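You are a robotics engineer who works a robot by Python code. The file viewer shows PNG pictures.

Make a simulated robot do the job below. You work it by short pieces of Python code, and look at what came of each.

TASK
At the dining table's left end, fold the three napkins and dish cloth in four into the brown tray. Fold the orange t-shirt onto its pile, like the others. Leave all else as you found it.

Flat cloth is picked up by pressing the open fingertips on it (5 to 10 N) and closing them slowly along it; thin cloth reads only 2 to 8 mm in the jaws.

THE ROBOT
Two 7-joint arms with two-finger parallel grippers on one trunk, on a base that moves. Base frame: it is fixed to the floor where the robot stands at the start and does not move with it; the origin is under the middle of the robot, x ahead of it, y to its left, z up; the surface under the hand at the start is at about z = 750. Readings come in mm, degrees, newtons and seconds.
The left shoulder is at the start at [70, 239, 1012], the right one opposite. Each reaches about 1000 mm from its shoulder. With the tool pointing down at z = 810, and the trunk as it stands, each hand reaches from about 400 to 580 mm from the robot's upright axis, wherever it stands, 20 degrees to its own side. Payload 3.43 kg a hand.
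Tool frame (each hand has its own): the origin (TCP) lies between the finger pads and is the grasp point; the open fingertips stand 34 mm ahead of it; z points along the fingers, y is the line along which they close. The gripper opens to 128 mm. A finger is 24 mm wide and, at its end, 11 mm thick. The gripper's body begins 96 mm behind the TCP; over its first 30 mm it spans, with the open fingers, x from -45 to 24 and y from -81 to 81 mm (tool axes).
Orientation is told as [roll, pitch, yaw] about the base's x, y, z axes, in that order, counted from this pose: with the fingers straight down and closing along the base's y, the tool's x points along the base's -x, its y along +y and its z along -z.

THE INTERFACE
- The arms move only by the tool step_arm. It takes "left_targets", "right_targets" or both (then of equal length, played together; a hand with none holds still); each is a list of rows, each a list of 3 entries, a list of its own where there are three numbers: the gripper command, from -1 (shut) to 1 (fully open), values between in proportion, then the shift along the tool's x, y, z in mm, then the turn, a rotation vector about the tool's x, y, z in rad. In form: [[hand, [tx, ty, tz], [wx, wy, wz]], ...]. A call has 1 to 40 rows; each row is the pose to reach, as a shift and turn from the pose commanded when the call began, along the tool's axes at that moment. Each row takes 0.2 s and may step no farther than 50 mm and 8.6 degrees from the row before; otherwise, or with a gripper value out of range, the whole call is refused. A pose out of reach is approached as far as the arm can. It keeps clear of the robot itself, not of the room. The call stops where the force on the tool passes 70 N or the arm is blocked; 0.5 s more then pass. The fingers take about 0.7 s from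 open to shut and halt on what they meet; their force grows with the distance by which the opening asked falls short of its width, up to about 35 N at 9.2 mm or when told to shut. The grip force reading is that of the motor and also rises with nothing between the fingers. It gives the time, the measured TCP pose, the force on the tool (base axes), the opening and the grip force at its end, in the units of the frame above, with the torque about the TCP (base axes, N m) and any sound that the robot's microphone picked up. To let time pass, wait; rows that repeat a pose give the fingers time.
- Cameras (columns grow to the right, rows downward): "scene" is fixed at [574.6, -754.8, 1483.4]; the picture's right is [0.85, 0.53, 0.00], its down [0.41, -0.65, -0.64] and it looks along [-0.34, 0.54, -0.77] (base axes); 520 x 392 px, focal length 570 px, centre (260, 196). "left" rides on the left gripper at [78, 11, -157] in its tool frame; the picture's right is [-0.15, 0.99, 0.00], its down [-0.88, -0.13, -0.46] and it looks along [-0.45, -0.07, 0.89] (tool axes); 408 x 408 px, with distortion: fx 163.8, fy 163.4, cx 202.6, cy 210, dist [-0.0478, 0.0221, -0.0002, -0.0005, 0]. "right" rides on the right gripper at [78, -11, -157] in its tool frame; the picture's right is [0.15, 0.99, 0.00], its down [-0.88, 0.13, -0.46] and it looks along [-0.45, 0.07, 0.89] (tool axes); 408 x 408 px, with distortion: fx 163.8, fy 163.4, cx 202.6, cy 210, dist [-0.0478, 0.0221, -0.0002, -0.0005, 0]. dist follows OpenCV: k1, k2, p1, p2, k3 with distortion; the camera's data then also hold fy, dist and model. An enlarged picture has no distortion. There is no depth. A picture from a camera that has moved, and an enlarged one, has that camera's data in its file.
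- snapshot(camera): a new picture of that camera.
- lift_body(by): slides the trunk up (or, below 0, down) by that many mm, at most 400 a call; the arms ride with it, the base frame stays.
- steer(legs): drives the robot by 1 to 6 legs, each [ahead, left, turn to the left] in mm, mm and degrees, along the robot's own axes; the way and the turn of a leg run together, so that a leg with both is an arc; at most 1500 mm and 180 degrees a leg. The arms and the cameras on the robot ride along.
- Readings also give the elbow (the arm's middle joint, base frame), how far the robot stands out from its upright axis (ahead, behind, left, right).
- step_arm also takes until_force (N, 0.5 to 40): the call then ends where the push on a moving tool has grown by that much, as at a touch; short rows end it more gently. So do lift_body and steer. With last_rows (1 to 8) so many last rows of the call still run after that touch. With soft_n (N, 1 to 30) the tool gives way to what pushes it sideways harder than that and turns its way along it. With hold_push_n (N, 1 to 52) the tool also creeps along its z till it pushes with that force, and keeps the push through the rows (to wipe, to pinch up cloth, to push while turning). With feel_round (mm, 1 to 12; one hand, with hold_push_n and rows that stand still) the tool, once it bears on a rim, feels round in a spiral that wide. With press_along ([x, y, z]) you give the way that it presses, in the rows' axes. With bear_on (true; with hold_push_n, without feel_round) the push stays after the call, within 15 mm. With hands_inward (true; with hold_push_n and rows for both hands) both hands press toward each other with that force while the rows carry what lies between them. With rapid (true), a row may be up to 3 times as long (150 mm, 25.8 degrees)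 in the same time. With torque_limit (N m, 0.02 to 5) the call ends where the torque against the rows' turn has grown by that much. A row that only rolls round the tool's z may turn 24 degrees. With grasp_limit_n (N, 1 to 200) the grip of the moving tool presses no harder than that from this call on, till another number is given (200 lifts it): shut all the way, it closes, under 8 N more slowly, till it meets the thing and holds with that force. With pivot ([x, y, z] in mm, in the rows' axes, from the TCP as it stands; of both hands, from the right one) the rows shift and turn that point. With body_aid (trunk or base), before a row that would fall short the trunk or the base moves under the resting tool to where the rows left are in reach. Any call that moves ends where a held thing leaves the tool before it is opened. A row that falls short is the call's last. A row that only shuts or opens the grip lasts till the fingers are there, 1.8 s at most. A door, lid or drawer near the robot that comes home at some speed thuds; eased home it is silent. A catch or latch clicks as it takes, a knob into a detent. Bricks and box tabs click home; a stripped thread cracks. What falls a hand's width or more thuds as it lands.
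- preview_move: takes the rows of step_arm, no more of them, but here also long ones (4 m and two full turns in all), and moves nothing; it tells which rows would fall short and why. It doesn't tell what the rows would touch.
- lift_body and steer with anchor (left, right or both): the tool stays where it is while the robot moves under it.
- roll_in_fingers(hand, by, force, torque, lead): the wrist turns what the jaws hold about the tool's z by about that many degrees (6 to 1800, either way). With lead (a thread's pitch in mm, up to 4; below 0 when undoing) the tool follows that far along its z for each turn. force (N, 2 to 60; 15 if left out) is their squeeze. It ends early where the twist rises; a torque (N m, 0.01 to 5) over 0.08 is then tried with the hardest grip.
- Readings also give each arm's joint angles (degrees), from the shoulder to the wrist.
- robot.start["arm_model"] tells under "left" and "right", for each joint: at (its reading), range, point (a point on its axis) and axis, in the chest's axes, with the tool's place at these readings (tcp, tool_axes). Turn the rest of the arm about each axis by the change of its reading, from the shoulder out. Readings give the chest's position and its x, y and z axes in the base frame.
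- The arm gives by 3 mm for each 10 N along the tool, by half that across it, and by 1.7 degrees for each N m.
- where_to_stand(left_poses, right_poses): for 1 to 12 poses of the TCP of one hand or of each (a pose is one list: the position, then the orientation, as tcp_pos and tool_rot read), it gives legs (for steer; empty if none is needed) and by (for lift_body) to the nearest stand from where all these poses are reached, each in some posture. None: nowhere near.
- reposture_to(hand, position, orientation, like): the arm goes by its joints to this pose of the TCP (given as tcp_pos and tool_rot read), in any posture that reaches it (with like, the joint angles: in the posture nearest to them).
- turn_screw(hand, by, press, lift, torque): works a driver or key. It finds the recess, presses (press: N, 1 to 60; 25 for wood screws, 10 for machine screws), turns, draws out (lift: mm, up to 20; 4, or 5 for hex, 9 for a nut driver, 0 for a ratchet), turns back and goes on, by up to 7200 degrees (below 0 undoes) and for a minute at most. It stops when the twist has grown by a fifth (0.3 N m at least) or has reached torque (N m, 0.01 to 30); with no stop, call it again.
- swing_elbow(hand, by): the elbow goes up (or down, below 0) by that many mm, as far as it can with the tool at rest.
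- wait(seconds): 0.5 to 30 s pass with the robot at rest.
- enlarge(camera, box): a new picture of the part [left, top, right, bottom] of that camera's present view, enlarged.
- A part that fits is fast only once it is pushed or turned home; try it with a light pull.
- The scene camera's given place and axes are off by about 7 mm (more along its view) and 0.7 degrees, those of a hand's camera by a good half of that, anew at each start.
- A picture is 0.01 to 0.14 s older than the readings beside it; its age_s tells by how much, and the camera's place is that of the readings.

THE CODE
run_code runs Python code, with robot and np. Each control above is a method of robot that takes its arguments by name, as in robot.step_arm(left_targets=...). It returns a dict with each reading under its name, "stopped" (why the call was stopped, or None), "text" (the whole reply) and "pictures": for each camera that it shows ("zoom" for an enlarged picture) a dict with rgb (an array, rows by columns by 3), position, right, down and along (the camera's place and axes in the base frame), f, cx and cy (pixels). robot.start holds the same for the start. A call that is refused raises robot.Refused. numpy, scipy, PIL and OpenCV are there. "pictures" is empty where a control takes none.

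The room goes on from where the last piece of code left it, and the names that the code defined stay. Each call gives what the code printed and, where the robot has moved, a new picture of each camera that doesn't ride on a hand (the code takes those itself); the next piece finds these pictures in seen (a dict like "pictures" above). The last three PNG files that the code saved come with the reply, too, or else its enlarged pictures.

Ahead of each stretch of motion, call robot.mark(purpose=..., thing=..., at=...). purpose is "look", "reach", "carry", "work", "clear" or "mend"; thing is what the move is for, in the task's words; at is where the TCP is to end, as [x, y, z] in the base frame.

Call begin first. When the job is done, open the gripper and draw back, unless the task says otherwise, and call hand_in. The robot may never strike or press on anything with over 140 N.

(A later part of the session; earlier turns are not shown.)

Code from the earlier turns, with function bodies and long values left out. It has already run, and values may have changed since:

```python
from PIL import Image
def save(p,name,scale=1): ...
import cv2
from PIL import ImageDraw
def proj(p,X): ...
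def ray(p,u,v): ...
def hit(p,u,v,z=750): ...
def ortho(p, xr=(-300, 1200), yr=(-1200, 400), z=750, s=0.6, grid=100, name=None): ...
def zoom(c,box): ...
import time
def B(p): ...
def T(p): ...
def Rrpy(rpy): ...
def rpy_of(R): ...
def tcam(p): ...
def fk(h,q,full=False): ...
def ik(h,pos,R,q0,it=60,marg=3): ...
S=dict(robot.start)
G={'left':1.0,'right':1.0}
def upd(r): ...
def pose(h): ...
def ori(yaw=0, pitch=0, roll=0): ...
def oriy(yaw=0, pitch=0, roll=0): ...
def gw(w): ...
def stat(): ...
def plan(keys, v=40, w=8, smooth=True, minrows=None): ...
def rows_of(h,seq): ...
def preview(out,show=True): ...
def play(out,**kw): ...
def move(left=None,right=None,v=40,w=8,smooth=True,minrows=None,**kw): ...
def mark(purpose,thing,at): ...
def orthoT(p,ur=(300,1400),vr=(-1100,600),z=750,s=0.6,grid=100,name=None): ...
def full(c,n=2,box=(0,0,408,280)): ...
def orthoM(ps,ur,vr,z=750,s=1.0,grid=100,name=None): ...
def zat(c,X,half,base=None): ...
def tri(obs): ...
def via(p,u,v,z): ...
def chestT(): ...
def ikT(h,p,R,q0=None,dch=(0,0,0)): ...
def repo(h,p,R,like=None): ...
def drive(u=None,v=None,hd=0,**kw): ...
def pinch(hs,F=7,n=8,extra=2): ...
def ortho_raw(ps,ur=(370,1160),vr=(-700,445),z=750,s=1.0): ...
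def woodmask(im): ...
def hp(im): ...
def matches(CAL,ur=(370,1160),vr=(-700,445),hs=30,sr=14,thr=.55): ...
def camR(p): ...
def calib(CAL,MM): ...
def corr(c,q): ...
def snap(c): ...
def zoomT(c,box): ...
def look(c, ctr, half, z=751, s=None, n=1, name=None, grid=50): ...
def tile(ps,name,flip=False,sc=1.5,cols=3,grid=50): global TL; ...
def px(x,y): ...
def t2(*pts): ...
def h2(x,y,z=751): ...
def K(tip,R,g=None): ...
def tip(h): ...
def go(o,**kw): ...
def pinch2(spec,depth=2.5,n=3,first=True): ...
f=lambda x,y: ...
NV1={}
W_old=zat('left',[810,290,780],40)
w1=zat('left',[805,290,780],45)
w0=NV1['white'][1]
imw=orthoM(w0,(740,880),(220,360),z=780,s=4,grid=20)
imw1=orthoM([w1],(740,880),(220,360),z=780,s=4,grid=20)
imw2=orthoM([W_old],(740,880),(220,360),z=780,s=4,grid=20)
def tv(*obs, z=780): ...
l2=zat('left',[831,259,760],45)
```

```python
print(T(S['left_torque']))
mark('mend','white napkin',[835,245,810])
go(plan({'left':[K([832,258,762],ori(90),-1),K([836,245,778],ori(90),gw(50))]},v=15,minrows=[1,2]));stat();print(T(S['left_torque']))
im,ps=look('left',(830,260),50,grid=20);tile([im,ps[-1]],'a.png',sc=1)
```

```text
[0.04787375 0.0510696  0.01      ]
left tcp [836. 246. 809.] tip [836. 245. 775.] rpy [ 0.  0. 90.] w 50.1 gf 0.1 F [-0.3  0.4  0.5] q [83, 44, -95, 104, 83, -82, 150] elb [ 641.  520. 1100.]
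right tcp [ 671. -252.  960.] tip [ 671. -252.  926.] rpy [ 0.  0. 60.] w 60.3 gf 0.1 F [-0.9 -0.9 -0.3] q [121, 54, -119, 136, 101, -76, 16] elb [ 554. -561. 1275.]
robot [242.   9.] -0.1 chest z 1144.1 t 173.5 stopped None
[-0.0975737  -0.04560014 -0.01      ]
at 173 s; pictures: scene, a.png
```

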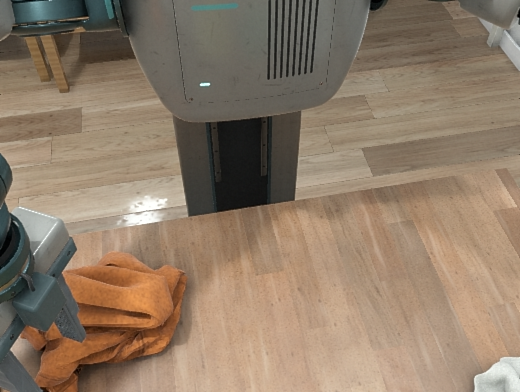

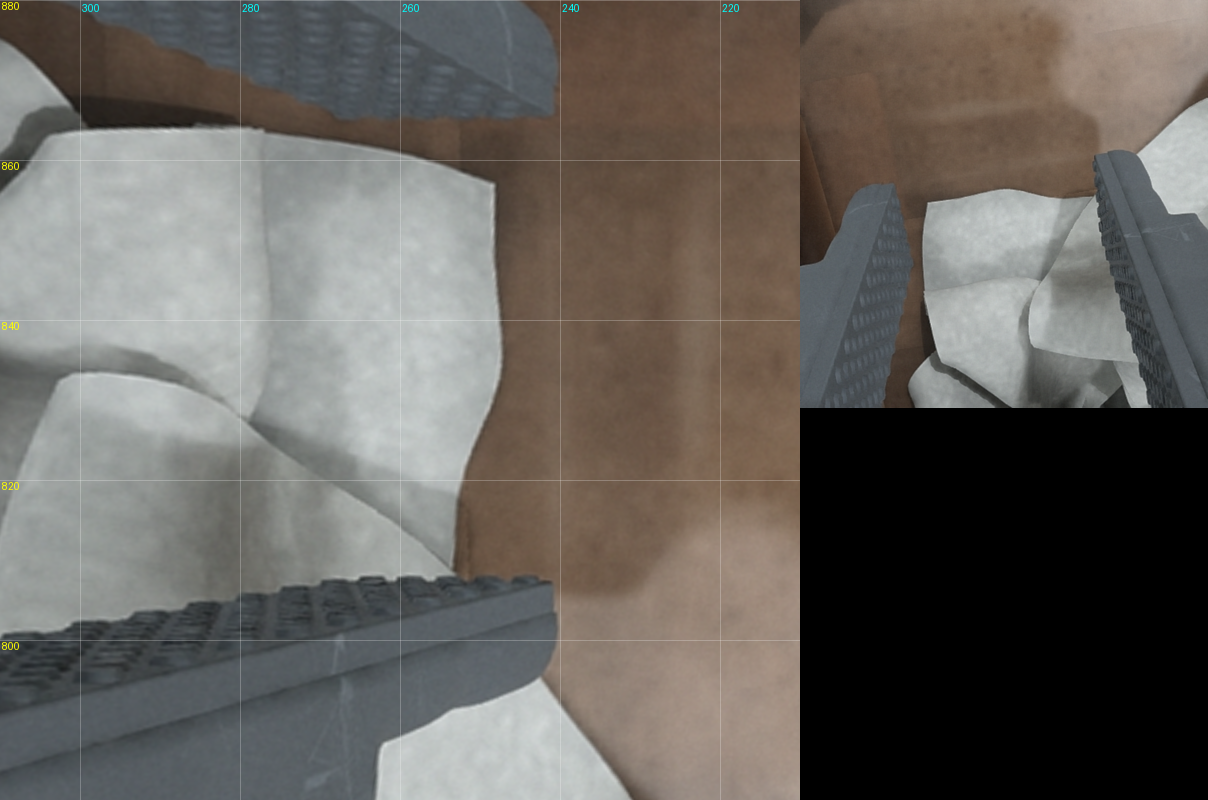

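```python
Rw=ori(90,0.8,12)
mark('reach','white napkin',[838,260,787])
go(plan({'left':[K([841,256,768],Rw,gw(18)),K([838,264,758],Rw,gw(26))]},v=10,w=6,minrows=[2,2]))
t0=T(S['left_torque']);f0=T(S['left_force']);print(t0,f0)
r=upd(robot.step_arm(left_targets=rows_of('left',[K([838,264,z],Rw,gw(26)) for z in(754.5,752,750.3)])));stat()
t1=T(S['left_torque']);f1=T(S['left_force']);print(t1-t0,f1-f0)
l2=zat('left',[838,259,755],35);tile([l2],'a.png',sc=1.4)
```

```text
[ 0.21795662 -0.17690368 -0.02      ] [-0.81156183 -1.15817416 -0.5       ]
left tcp [837. 258. 786.] tip [838. 265. 753.] rpy [ -1. -12.  90.] w 26.1 gf 0.1 F [-1.2  0.5  5.8] q [84, 39, -100, 103, 76, -87, 156] elb [ 662.  493. 1100.]
right tcp [ 671. -252.  960.] tip [ 671. -252.  926.] rpy [ 0.  0. 60.] w 60.3 gf 0.1 F [-1.  -0.2 -0.3] q [121, 54, -119, 136, 101, -76, 16] elb [ 554. -561. 1275.]
robot [242.   9.] -0.0 chest z 1144.2 t 175.6 stopped None
[-0.08800444  0.09620405 -0.01      ] [-0.40587239  1.61408414  6.3       ]
at 176 s; pictures: scene, a.png
```

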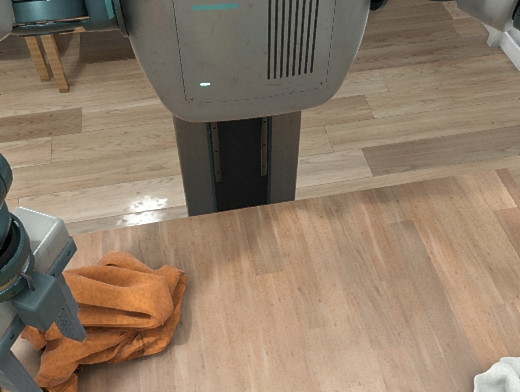

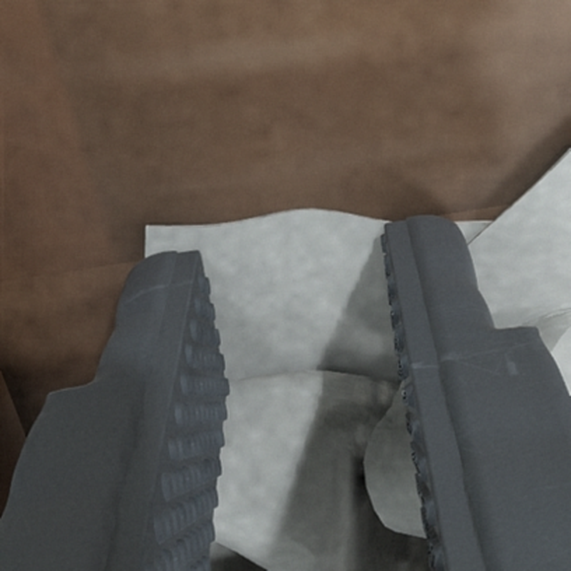

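```python
Rw=ori(90,-0.7,12)
def rel_rows(h,seq,dz=0):
    return rows_of(h,[(p+[0,0,dz],R,g) for p,R,g in seq])
# the commanded pose lies about 2.5 mm under the measured one while pressing
seq=[K([838,264.5,753],Rw,gw(26)),K([838,264.5,752.9],Rw,gw(19)),K([838,264.5,752.8],Rw,gw(12.5)),K([838,264.5,753],Rw,-1)]
r=upd(robot.step_arm(left_targets=rows_of('left',seq)));G['left']=-1;stat()
print(T(S['left_torque'])-t0)
l2=zat('left',[838,259,755],35);tile([l2],'a.png',sc=1.4)
```

```text
left tcp [839. 257. 786.] tip [839. 264. 753.] rpy [  0. -12.  90.] w 3.6 gf 3.7 F [-1.1  0.2  6.2] q [84, 38, -100, 101, 77, -88, 155] elb [ 666.  488. 1099.]
right tcp [ 671. -252.  960.] tip [ 671. -252.  926.] rpy [ 0.  0. 60.] w 60.3 gf 0.1 F [-0.8 -0.   0.1] q [121, 54, -119, 136, 101, -76, 16] elb [ 554. -561. 1274.]
robot [242.   9.] -0.1 chest z 1144.1 t 186.2 stopped None
[-0.23527809  0.05607336  0.01      ]
at 186 s; pictures: scene, a.png
```

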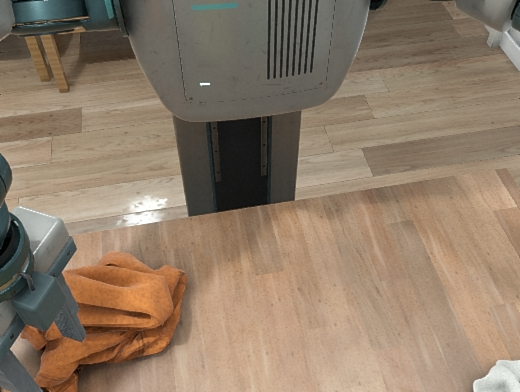

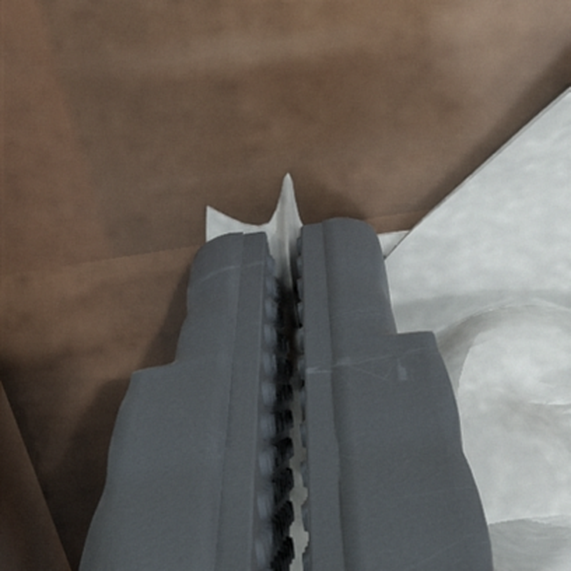

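```python
mark('work','white napkin',[560,130,1150])
go(plan({'left':[K([835,258,790],ori(90,0,6)),K([810,240,900],ori(80)),K([790,170,1040],ori(60))]},v=[15,28,32]));stat()
l2=zat('left',[790,200,900],90);tile([l2],'a.png',sc=1.4)
```

```text
left tcp [ 791.  170. 1072.] tip [ 791.  170. 1038.] rpy [ 0.  0. 60.] w 2.1 gf 35.2 F [-0.4  0.3 -0.6] q [104, 37, -83, 108, 106, -101, 134] elb [ 663.  478. 1238.]
right tcp [ 671. -252.  960.] tip [ 671. -252.  926.] rpy [ 0.  0. 60.] w 60.3 gf 0.1 F [-1.1 -0.2  0.2] q [121, 54, -119, 136, 101, -76, 16] elb [ 554. -561. 1275.]
robot [242.   9.] -0.0 chest z 1144.4 t 189.5 stopped None
at 191 s; pictures: scene, a.png
```

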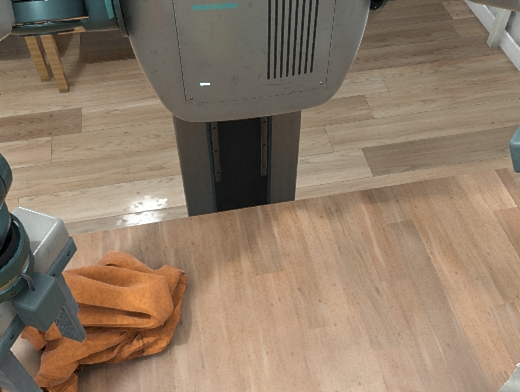

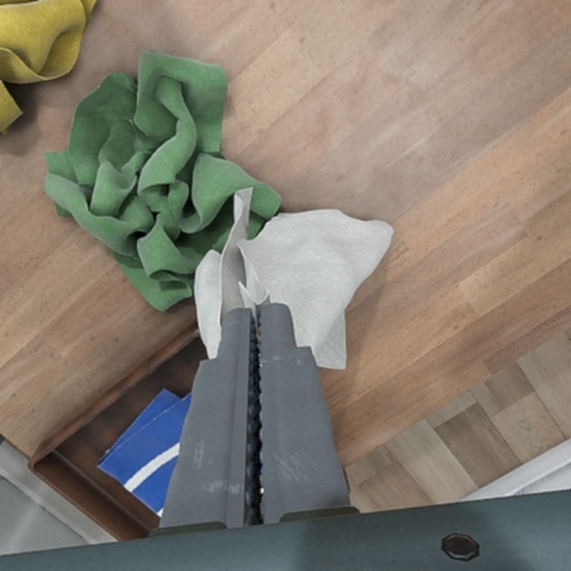

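```python
r=upd(robot.lift_body(by=150))
r=drive(20,15);stat();time.sleep(1)
l2=zat('left',tip('left')-[0,0,200],70);s2=snap('scene');r2=snap('right')
tile([l2,s2,r2],'a.png',sc=1.4)
```

```text
left tcp [ 576.  178. 1220.] tip [ 576.  178. 1187.] rpy [ 0.  0. 60.] w 2.1 gf 35.0 F [-0.2  0.3 -0.4] q [105, 37, -84, 108, 106, -100, 133] elb [ 445.  485. 1390.]
right tcp [ 458. -245. 1109.] tip [ 458. -245. 1075.] rpy [ 0.  0. 60.] w 60.3 gf 0.1 F [-1.2 -0.7 -0.5] q [122, 54, -119, 136, 101, -76, 16] elb [ 342. -554. 1425.]
robot [29. 10.] 0.5 chest z 1294.2 t 197.6 stopped None
at 201 s; pictures: scene, a.png
```

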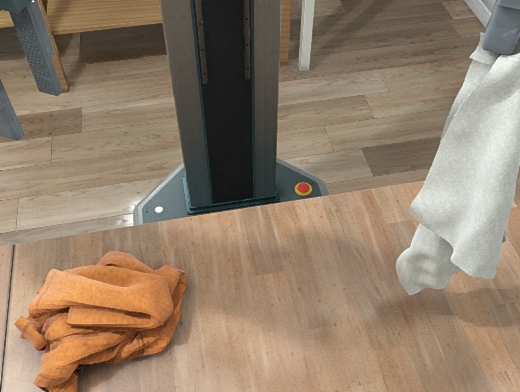

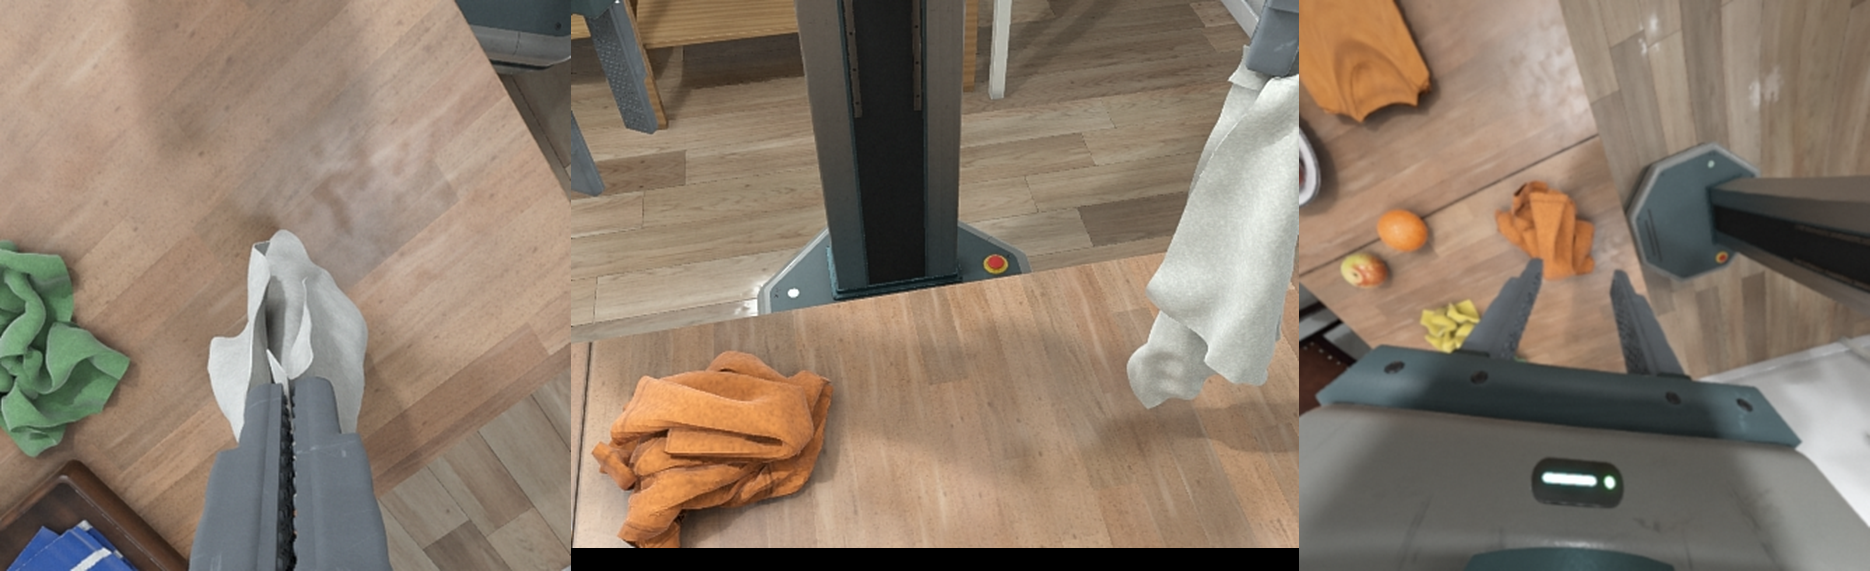

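```python
mark('reach','white napkin',[560,-70,985])
go(plan({'left':[K([555,125,1195],ori(60))],'right':[([555,-75,990],oriy(90,48),gw(70))]},v=22,w=6));stat();time.sleep(2)
```

```text
left tcp [ 554.  125. 1230.] tip [ 554.  125. 1196.] rpy [-0.  0. 60.] w 2.1 gf 34.8 F [-0.4  0.1 -0.5] q [106, 31, -83, 109, 108, -99, 141] elb [ 463.  447. 1403.]
right tcp [554. -75. 990.] tip [554. -49. 967.] rpy [ -0. -48.  90.] w 69.3 gf 0.0 F [-2.  -0.3 -1.8] q [85, 50, -106, 115, 110, -31, -44] elb [ 396. -532. 1257.]
robot [29. 10.] 0.5 chest z 1293.3 t 204.8 stopped None
at 205 s; pictures: scene
```

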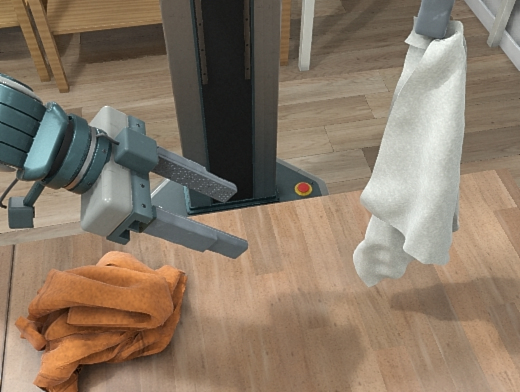

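```python
c=tip('left')-[0,0,280]
l2=zat('left',c,45);s2=zat('scene',c+[0,0,40],140);r2=zat('right',c,75)
tile([l2,s2,r2],'a.png',sc=1.4)
```

```text
at 207 s; pictures: a.png
```

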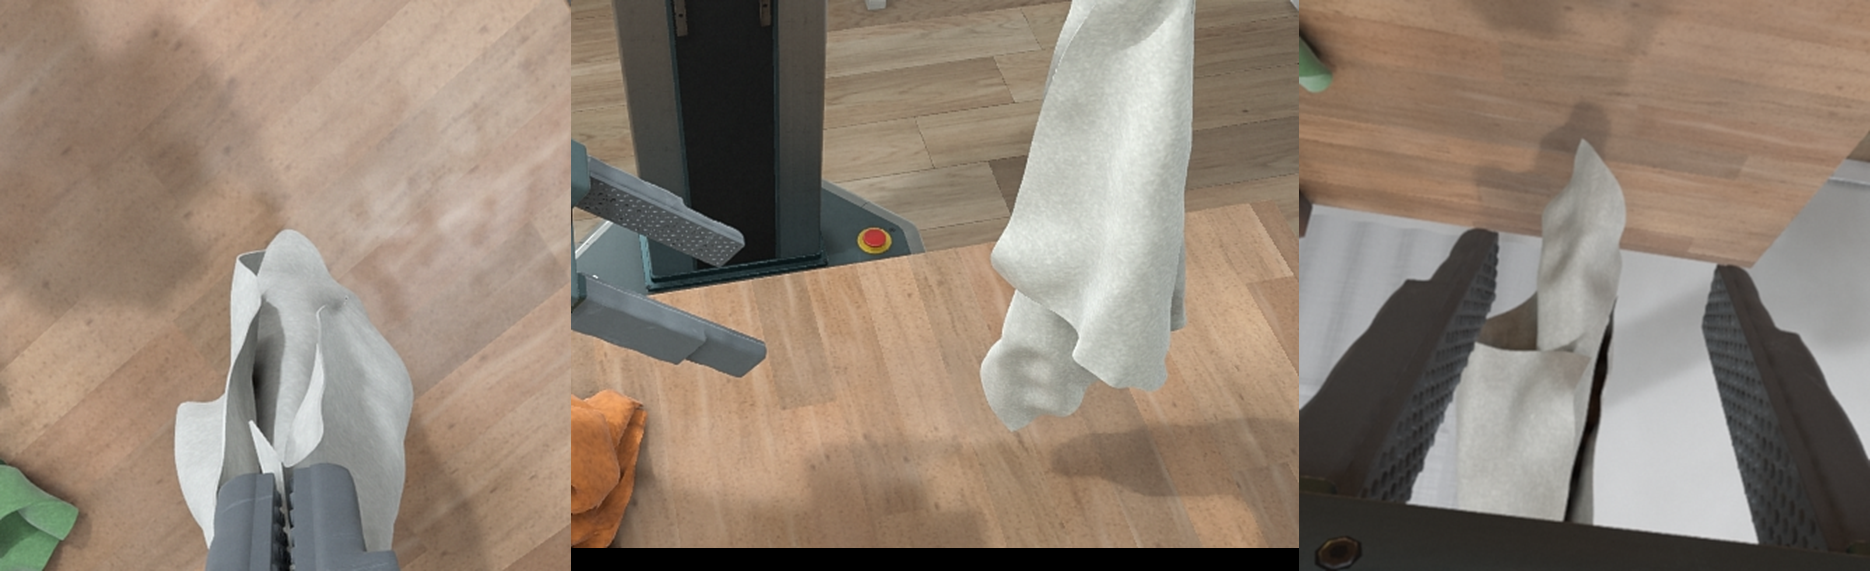

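```python
def enh(p,g=1.0):
    q=dict(p);a=p['rgb'].astype(np.uint8);lab=cv2.cvtColor(a,cv2.COLOR_RGB2LAB)
    lab[...,0]=cv2.createCLAHE(clipLimit=2.0*g,tileGridSize=(4,4)).apply(lab[...,0]);q['rgb']=cv2.cvtColor(lab,cv2.COLOR_LAB2RGB);return q
print('bottom',t2((1016,430),(1583,139)))
print('c1',t2((993,258),(1592,352),(262,252)),t2((993,258),(1592,352)))
l2=zat('left',[545,105,930],25);s2=zat('scene',[560,115,930],75);r2=zat('right',[560,110,925],35)
tile([enh(l2),enh(s2),enh(r2)],'a.png',sc=1.4)
```

```text
bottom (array([572.1, 135.3, 804.7]), [0.2, 0.2])
c1 (array([546.7, 102.3, 961.9]), [3.9, 2.7, 2.2]) (array([545. , 104.6, 960.6]), [2.9, 2.9])
at 207 s; pictures: a.png
```

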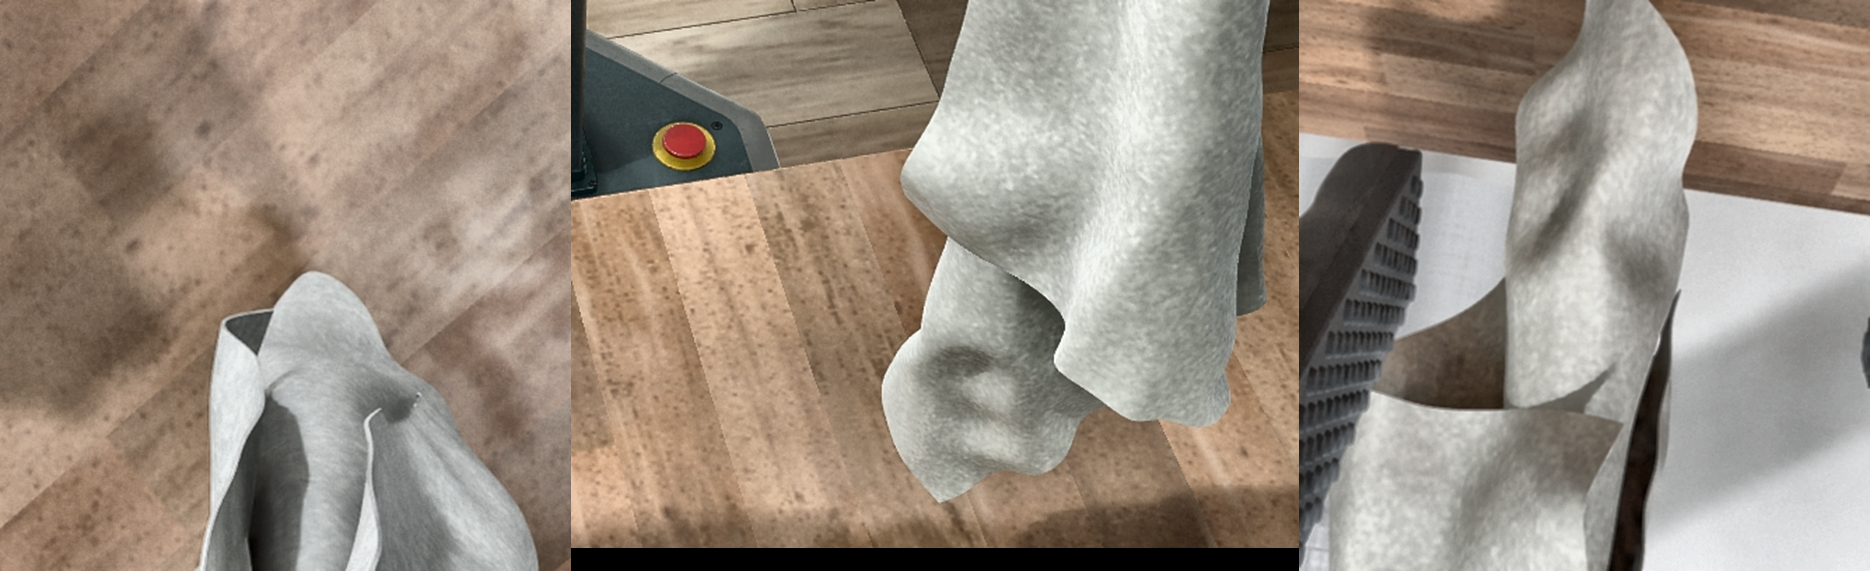

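```python
print('c2 tip',t2((418,395),(1678,290)),'c2 bend',t2((378,411),(1666,470)), t2((378,411),(1655,345)))
print('c1 fold',t2((224,320),(1622,422),(902,180)),'c1 tip',t2((272,310),(1612,367)))
l2=zat('left',[520,125,930],14);r2=zat('right',[530,120,930],20)
tile([enh(l2),enh(r2)],'a.png',sc=2)
```

```text
c2 tip (array([535.4, 144.5, 910.1]), [0.8, 0.8]) c2 bend (array([536.8, 131.3, 968.4]), [4.6, 4.6]) (array([542.2, 137.9, 930.4]), [2.5, 2.5])
c1 fold (array([550.9,  98.3, 966.3]), [5.8, 4.6, 4.5]) c1 tip (array([550.4, 102.9, 947.3]), [1.7, 1.7])
at 207 s; pictures: a.png
```

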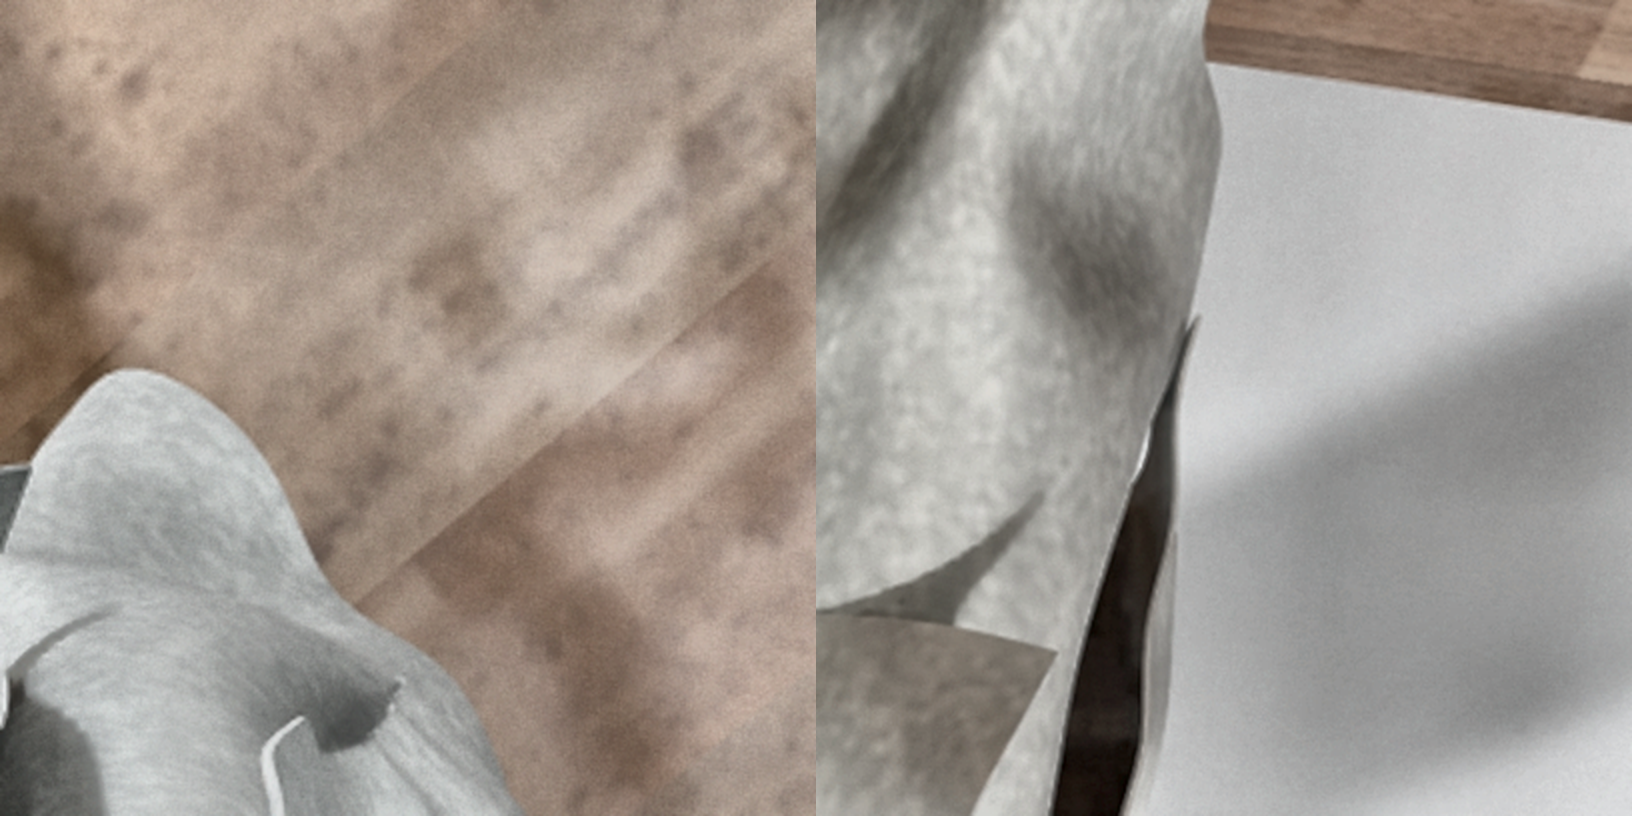

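```python
c=[555,100,965]
l2=zat('left',c,16);s2=zat('scene',c,50);r2=zat('right',c,28)
tile([enh(l2),enh(s2),enh(r2)],'a.png',sc=1.4)
```

```text
at 207 s; pictures: a.png
```

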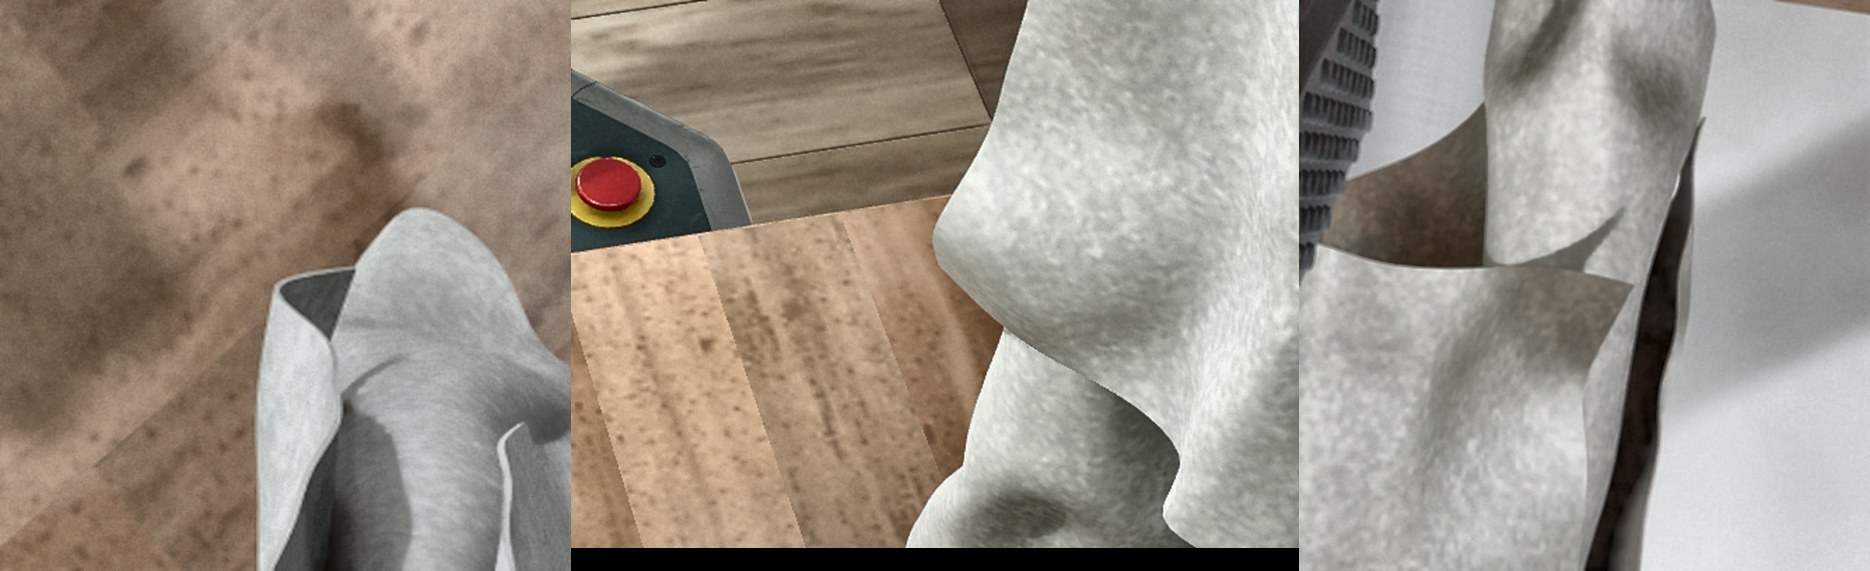

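```python
def epi(pts,name='a.png',out='b.png',rng=None,step=10):
    im=Image.open(name).convert('RGB');d=ImageDraw.Draw(im)
    for (x,y),col in zip(pts,['red','cyan','yellow','lime']):
        p,uv=px(x,y);dr=ray(p,*uv);d.ellipse([x-4,y-4,x+4,y+4],outline=col)
        for t in np.arange(rng[0],rng[1],step):
            X=p['position']+t*dr
            for q,x0,sc in TL:
                if q is p or not isinstance(q,dict):continue
                a=proj(q,X);h_,w_=q['rgb'].shape[:2]
                if 0<a[0]<w_ and 0<a[1]<h_:
                    a=(a+.5)*sc-.5;d.ellipse([x0+a[0]-2,a[1]-2,x0+a[0]+2,a[1]+2],fill=col);d.text((x0+a[0]+4,a[1]-5),str(int(t)),fill=col)
    im.save(out)
def along(x,y,t): p,uv=px(x,y);return (p['position']+t*ray(p,*uv)).round(1)
epi([(1634,286),(1702,118),(1312,245)],rng=(300,440))
print(along(1634,286,340),along(1634,286,380))
```

```text
[547.1  92.5 964.8] [545.7 131.6 956.6]
at 207 s; pictures: b.png
```

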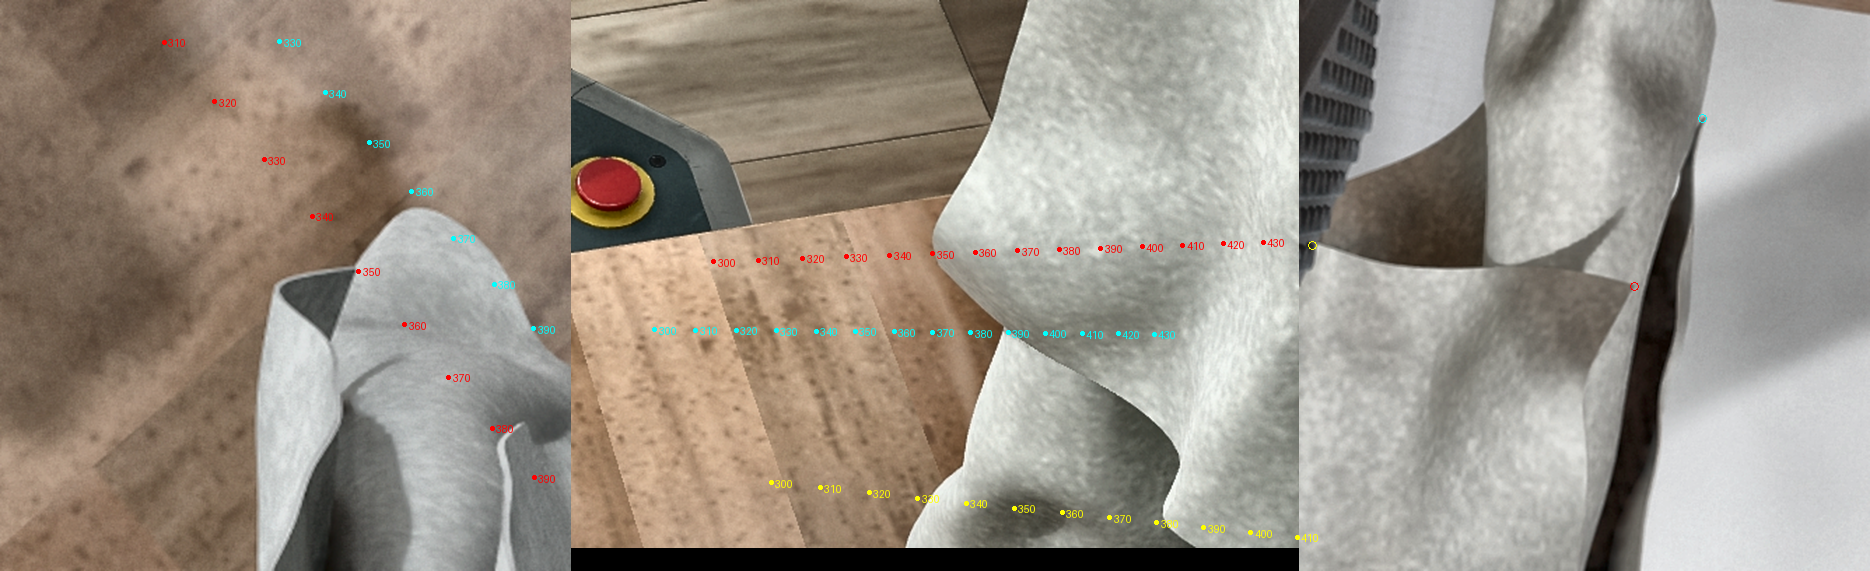

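```python
epi([(1570,269),(1500,266),(1420,266),(1586,380)],rng=(330,390),step=5)
for q in[(1570,269),(1500,266),(1420,266),(1586,380)]:print(along(*q,345),along(*q,355))
print(along(1312,245,381))
```

```text
[560.6  97.2 962.2] [560.6 107.  960.1]
[574.9  97.2 963.7] [575.3 107.  961.6]
[591.   96.6 966.2] [591.9 106.4 964.2]
[554.  101.2 984. ] [553.8 111.  982.5]
[618.3 128.6 958.4]
at 207 s; pictures: b.png
```

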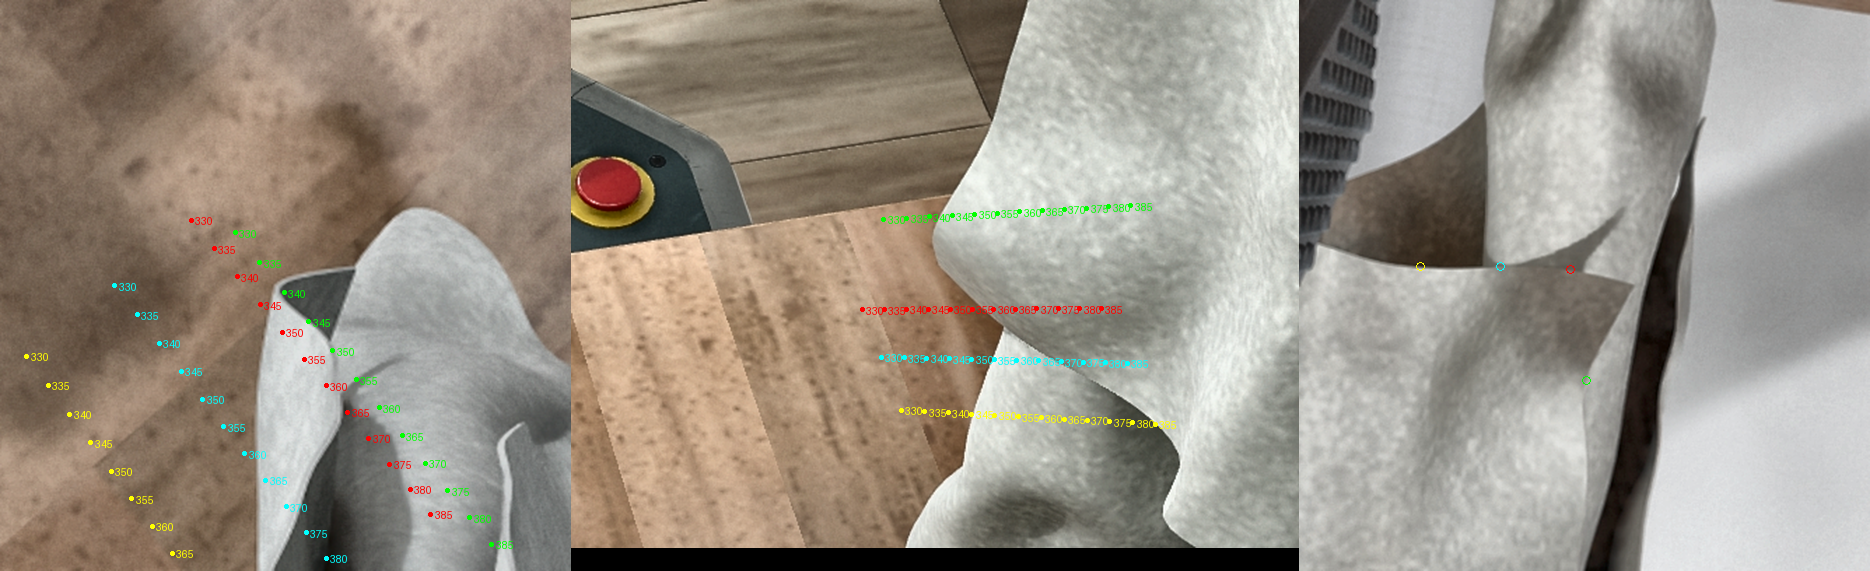

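```python
Rg=oriy(38,70);tg=np.array([568,115,975.]);pre=tg-Rg[:,2]*62
mark('reach','white napkin',tg-34*Rg[:,2])
o=plan({'right':[K([505,10,990],oriy(60,62),gw(40)),K(pre,Rg,gw(28))]},v=25,w=6);go(o);stat()
c=[555,105,968]
l2=zat('left',c,20);s2=zat('scene',c,70);r2=zat('right',c,40)
tile([l2,s2,r2],'a.png',sc=1.4)
```

```text
left tcp [ 554.  126. 1230.] tip [ 554.  126. 1196.] rpy [-0.  0. 60.] w 2.1 gf 35.3 F [-0.3  0.4 -0.7] q [106, 31, -83, 109, 108, -99, 140] elb [ 463.  447. 1403.]
right tcp [ 497.   61. 1008.] tip [522.  81. 996.] rpy [  0. -70.  37.] w 28.2 gf 0.0 F [-2.  -2.8 -1.3] q [33, 27, -75, 140, -12, -71, 53] elb [ 323. -391.  969.]
robot [29. 10.] 0.5 chest z 1294.3 t 209.4 stopped None
at 210 s; pictures: scene, a.png
```

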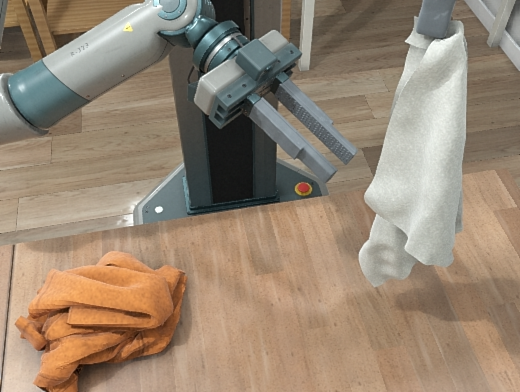

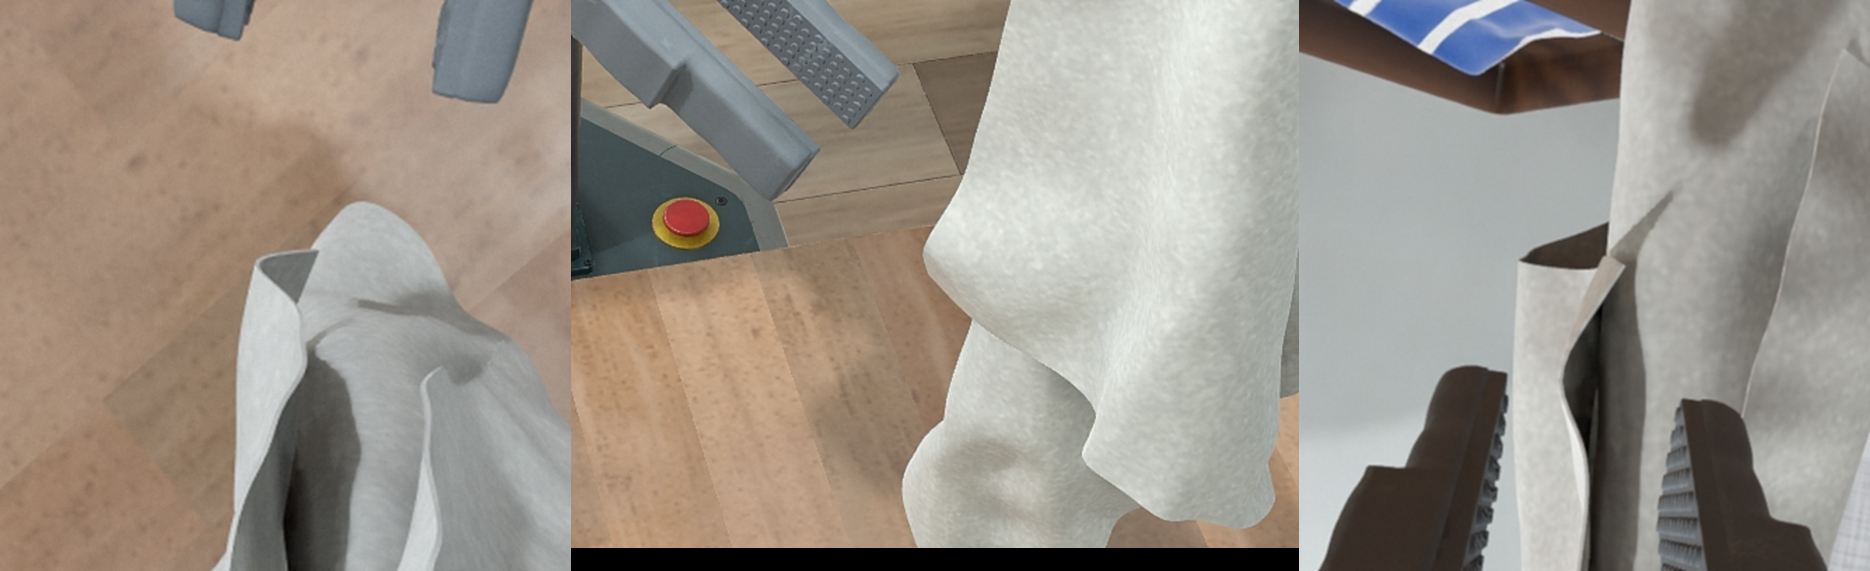

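```python
cc=t2((319,250),(1624,264));print(cc)
p,R=pose('right');print('rel',(cc[0]-tip('right'))@R)
tg=np.array([565,113,975.])
o=plan({'right':[K(tg,Rg,gw(28)),(None,None,-1),(None,None,-1)]},v=16,minrows=[1,1,1],smooth=False);go(o);stat()
l2=zat('left',c,22);s2=zat('scene',c,70);r2=zat('right',c,45)
tile([l2,s2,r2],'a.png',sc=1.2)
```

```text
(array([545.9, 104.6, 961.4]), [1.4, 1.4])
rel [21.24996627  3.99407334 43.85980181]
left tcp [ 554.  126. 1229.] tip [ 554.  126. 1195.] rpy [-0.  0. 60.] w 2.1 gf 34.8 F [-0.7  0.1 -0.6] q [106, 31, -83, 109, 108, -99, 140] elb [ 463.  447. 1403.]
right tcp [540.  93. 987.] tip [565. 113. 975.] rpy [ -0. -70.  39.] w 1.8 gf 35.5 F [-1.7 -2.8 -1.4] q [35, 24, -74, 130, -11, -65, 53] elb [ 337. -367.  968.]
robot [29. 10.] 0.5 chest z 1294.3 t 211.4 stopped None
at 213 s; pictures: scene, a.png
```

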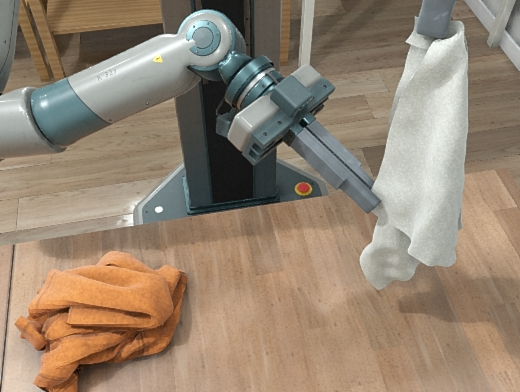

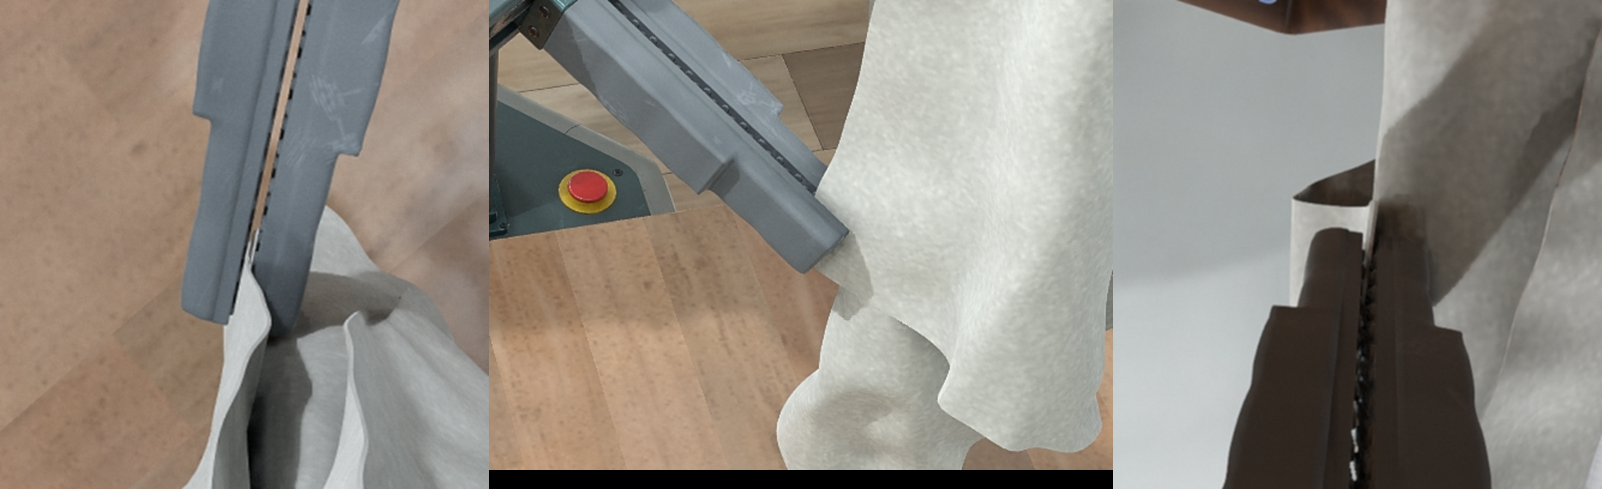

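```python
mark('work','white napkin',[450,-45,1100])
o=plan({'left':[K([540,160,1160],ori(5)),K([500,195,1100],ori(-50)),K([460,205,1058],ori(-90))],
        'right':[K([535,45,985],oriy(55,48)),K([495,-20,1020],oriy(75,22)),K([460,-45,1068],ori(90))]},v=28,w=7)
print([round(np.linalg.norm((a[0]+34*a[1][:,2])-(b[0]+34*b[1][:,2]))) for a,b in zip(o['left'],o['right'])])
go(o);stat();time.sleep(2)
c=[460,80,900]
l2=zat('left',[460,200,850],60);s2=zat('scene',[460,80,920],150);r2=zat('right',[460,-40,850],60)
tile([l2,s2,r2],'a.png',sc=1.4)
```

```text
[219, 217, 215, 213, 211, 210, 210, 209, 210, 212, 214, 216, 220, 223, 227, 229, 232, 235, 239, 243, 247, 250]
left tcp [ 460.  206. 1092.] tip [ 460.  206. 1058.] rpy [  0.  -0. -90.] w 2.1 gf 35.2 F [ 0.1 -0.1 -0.5] q [86, 45, -78, 135, 94, -99, -1] elb [ 416.  538. 1277.]
right tcp [ 460.  -45. 1102.] tip [ 460.  -45. 1069.] rpy [-0.  0. 90.] w 1.8 gf 34.6 F [-0.4 -0.2 -0.6] q [90, 26, -82, 128, 95, -96, 13] elb [ 499. -379. 1302.]
robot [29. 10.] 0.5 chest z 1294.1 t 217.8 stopped None
at 220 s; pictures: scene, a.png
```

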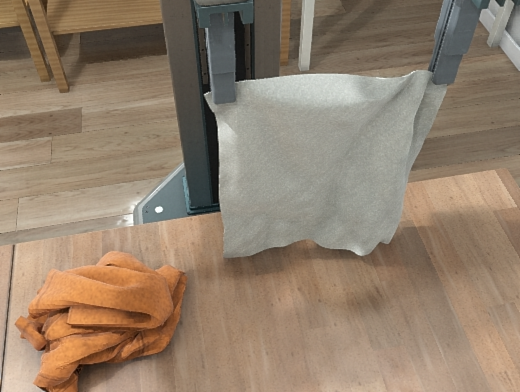

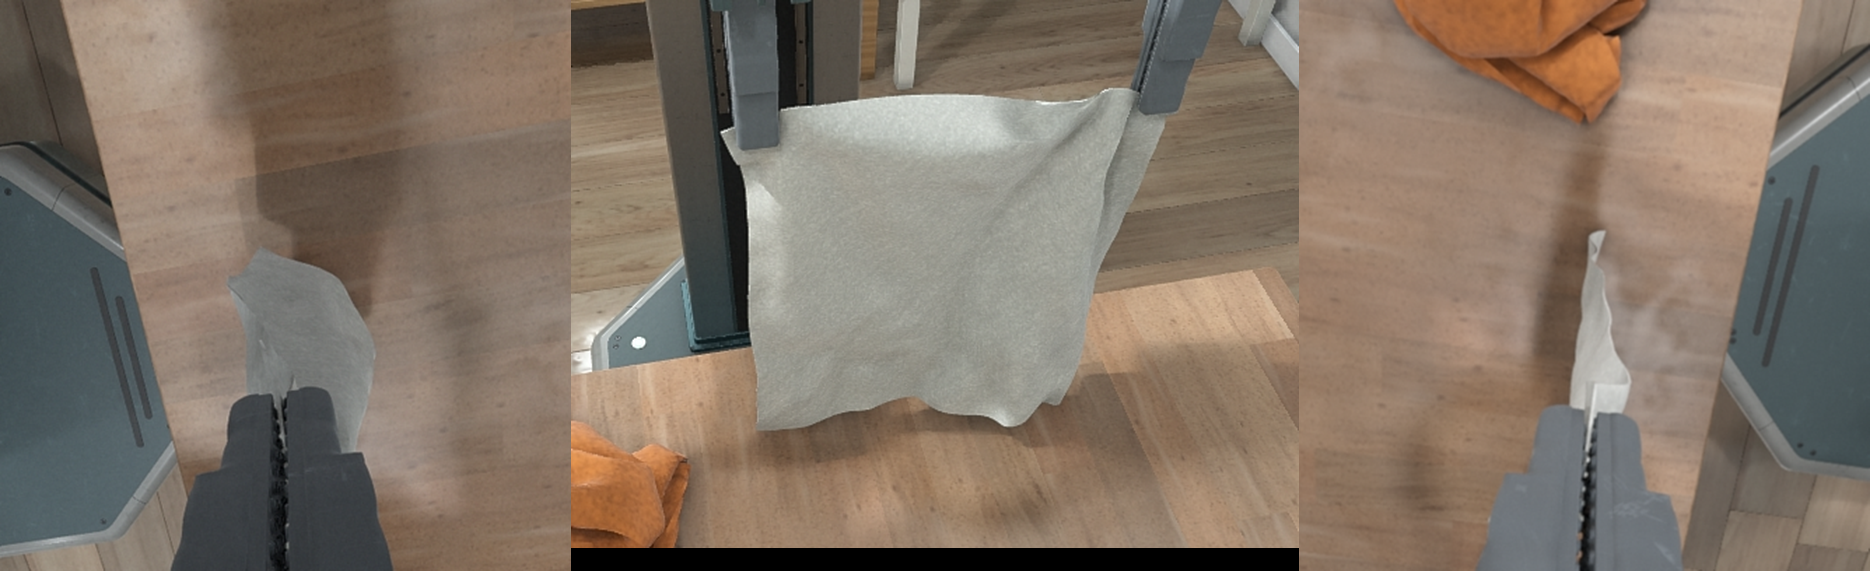

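```python
print('BR',t2((758,431),(1590,234)),t2((758,431),(1604,232)),'BL',t2((1062,403),(229,281)),t2((1062,403),(260,249)))
print('TR',t2((722,130),(1592,383)))
```

```text
BR (array([462.5, -57.2, 762. ]), [0.8, 0.8]) (array([453.8, -57.3, 748.8]), [0.1, 0.1]) BL (array([434.6, 200. , 718.7]), [20.5, 20.5]) (array([447.9, 207.8, 719.5]), [6.0, 6.0])
TR (array([ 458.5,  -63.9, 1074. ]), [0.7, 0.7])
at 220 s; pictures: none, as the robot has not moved
```

```python
mark('work','white napkin',[682,218,804])
pr=[(385,1060,-8),(335,1040,-18),(335,985,-20),(400,972,-12),(500,925,0),(595,850,0),(660,790,0),(682,770,0)]
off=[(0,20),(0,21),(0,21),(4,21),(12,18),(16,14),(21,5),(22,0)]
o=plan({'left':[K([u,218,z],ori(-90,p)) for u,z,p in pr],'right':[K([u+a,-55,z+b],ori(90,p)) for (u,z,p),(a,b) in zip(pr,off)]},v=[22,18,20,22,28,28,24,12])
go(o);stat()
im,ps=look('scene',(560,80),200,n=2)
l2=zat('left',[690,200,765],60);r2=zat('right',[700,-45,765],60)
tile([im,l2,r2],'a.png',sc=1)
```

```text
left tcp [681. 216. 804.] tip [681. 216. 770.] rpy [ -0.  -0. -90.] w 2.1 gf 34.5 F [-0.4 -4.1  0.4] q [66, 31, -88, 79, 71, -76, -40] elb [ 446.  445. 1137.]
right tcp [702. -51. 804.] tip [701. -51. 770.] rpy [ 1. -0. 90.] w 1.8 gf 34.9 F [-1.2  3.1 -0.3] q [69, 15, -93, 68, 75, -74, -34] elb [ 492. -303. 1142.]
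robot [29. 10.] 0.5 chest z 1293.8 t 226.9 stopped None
at 227 s; pictures: scene, a.png
```

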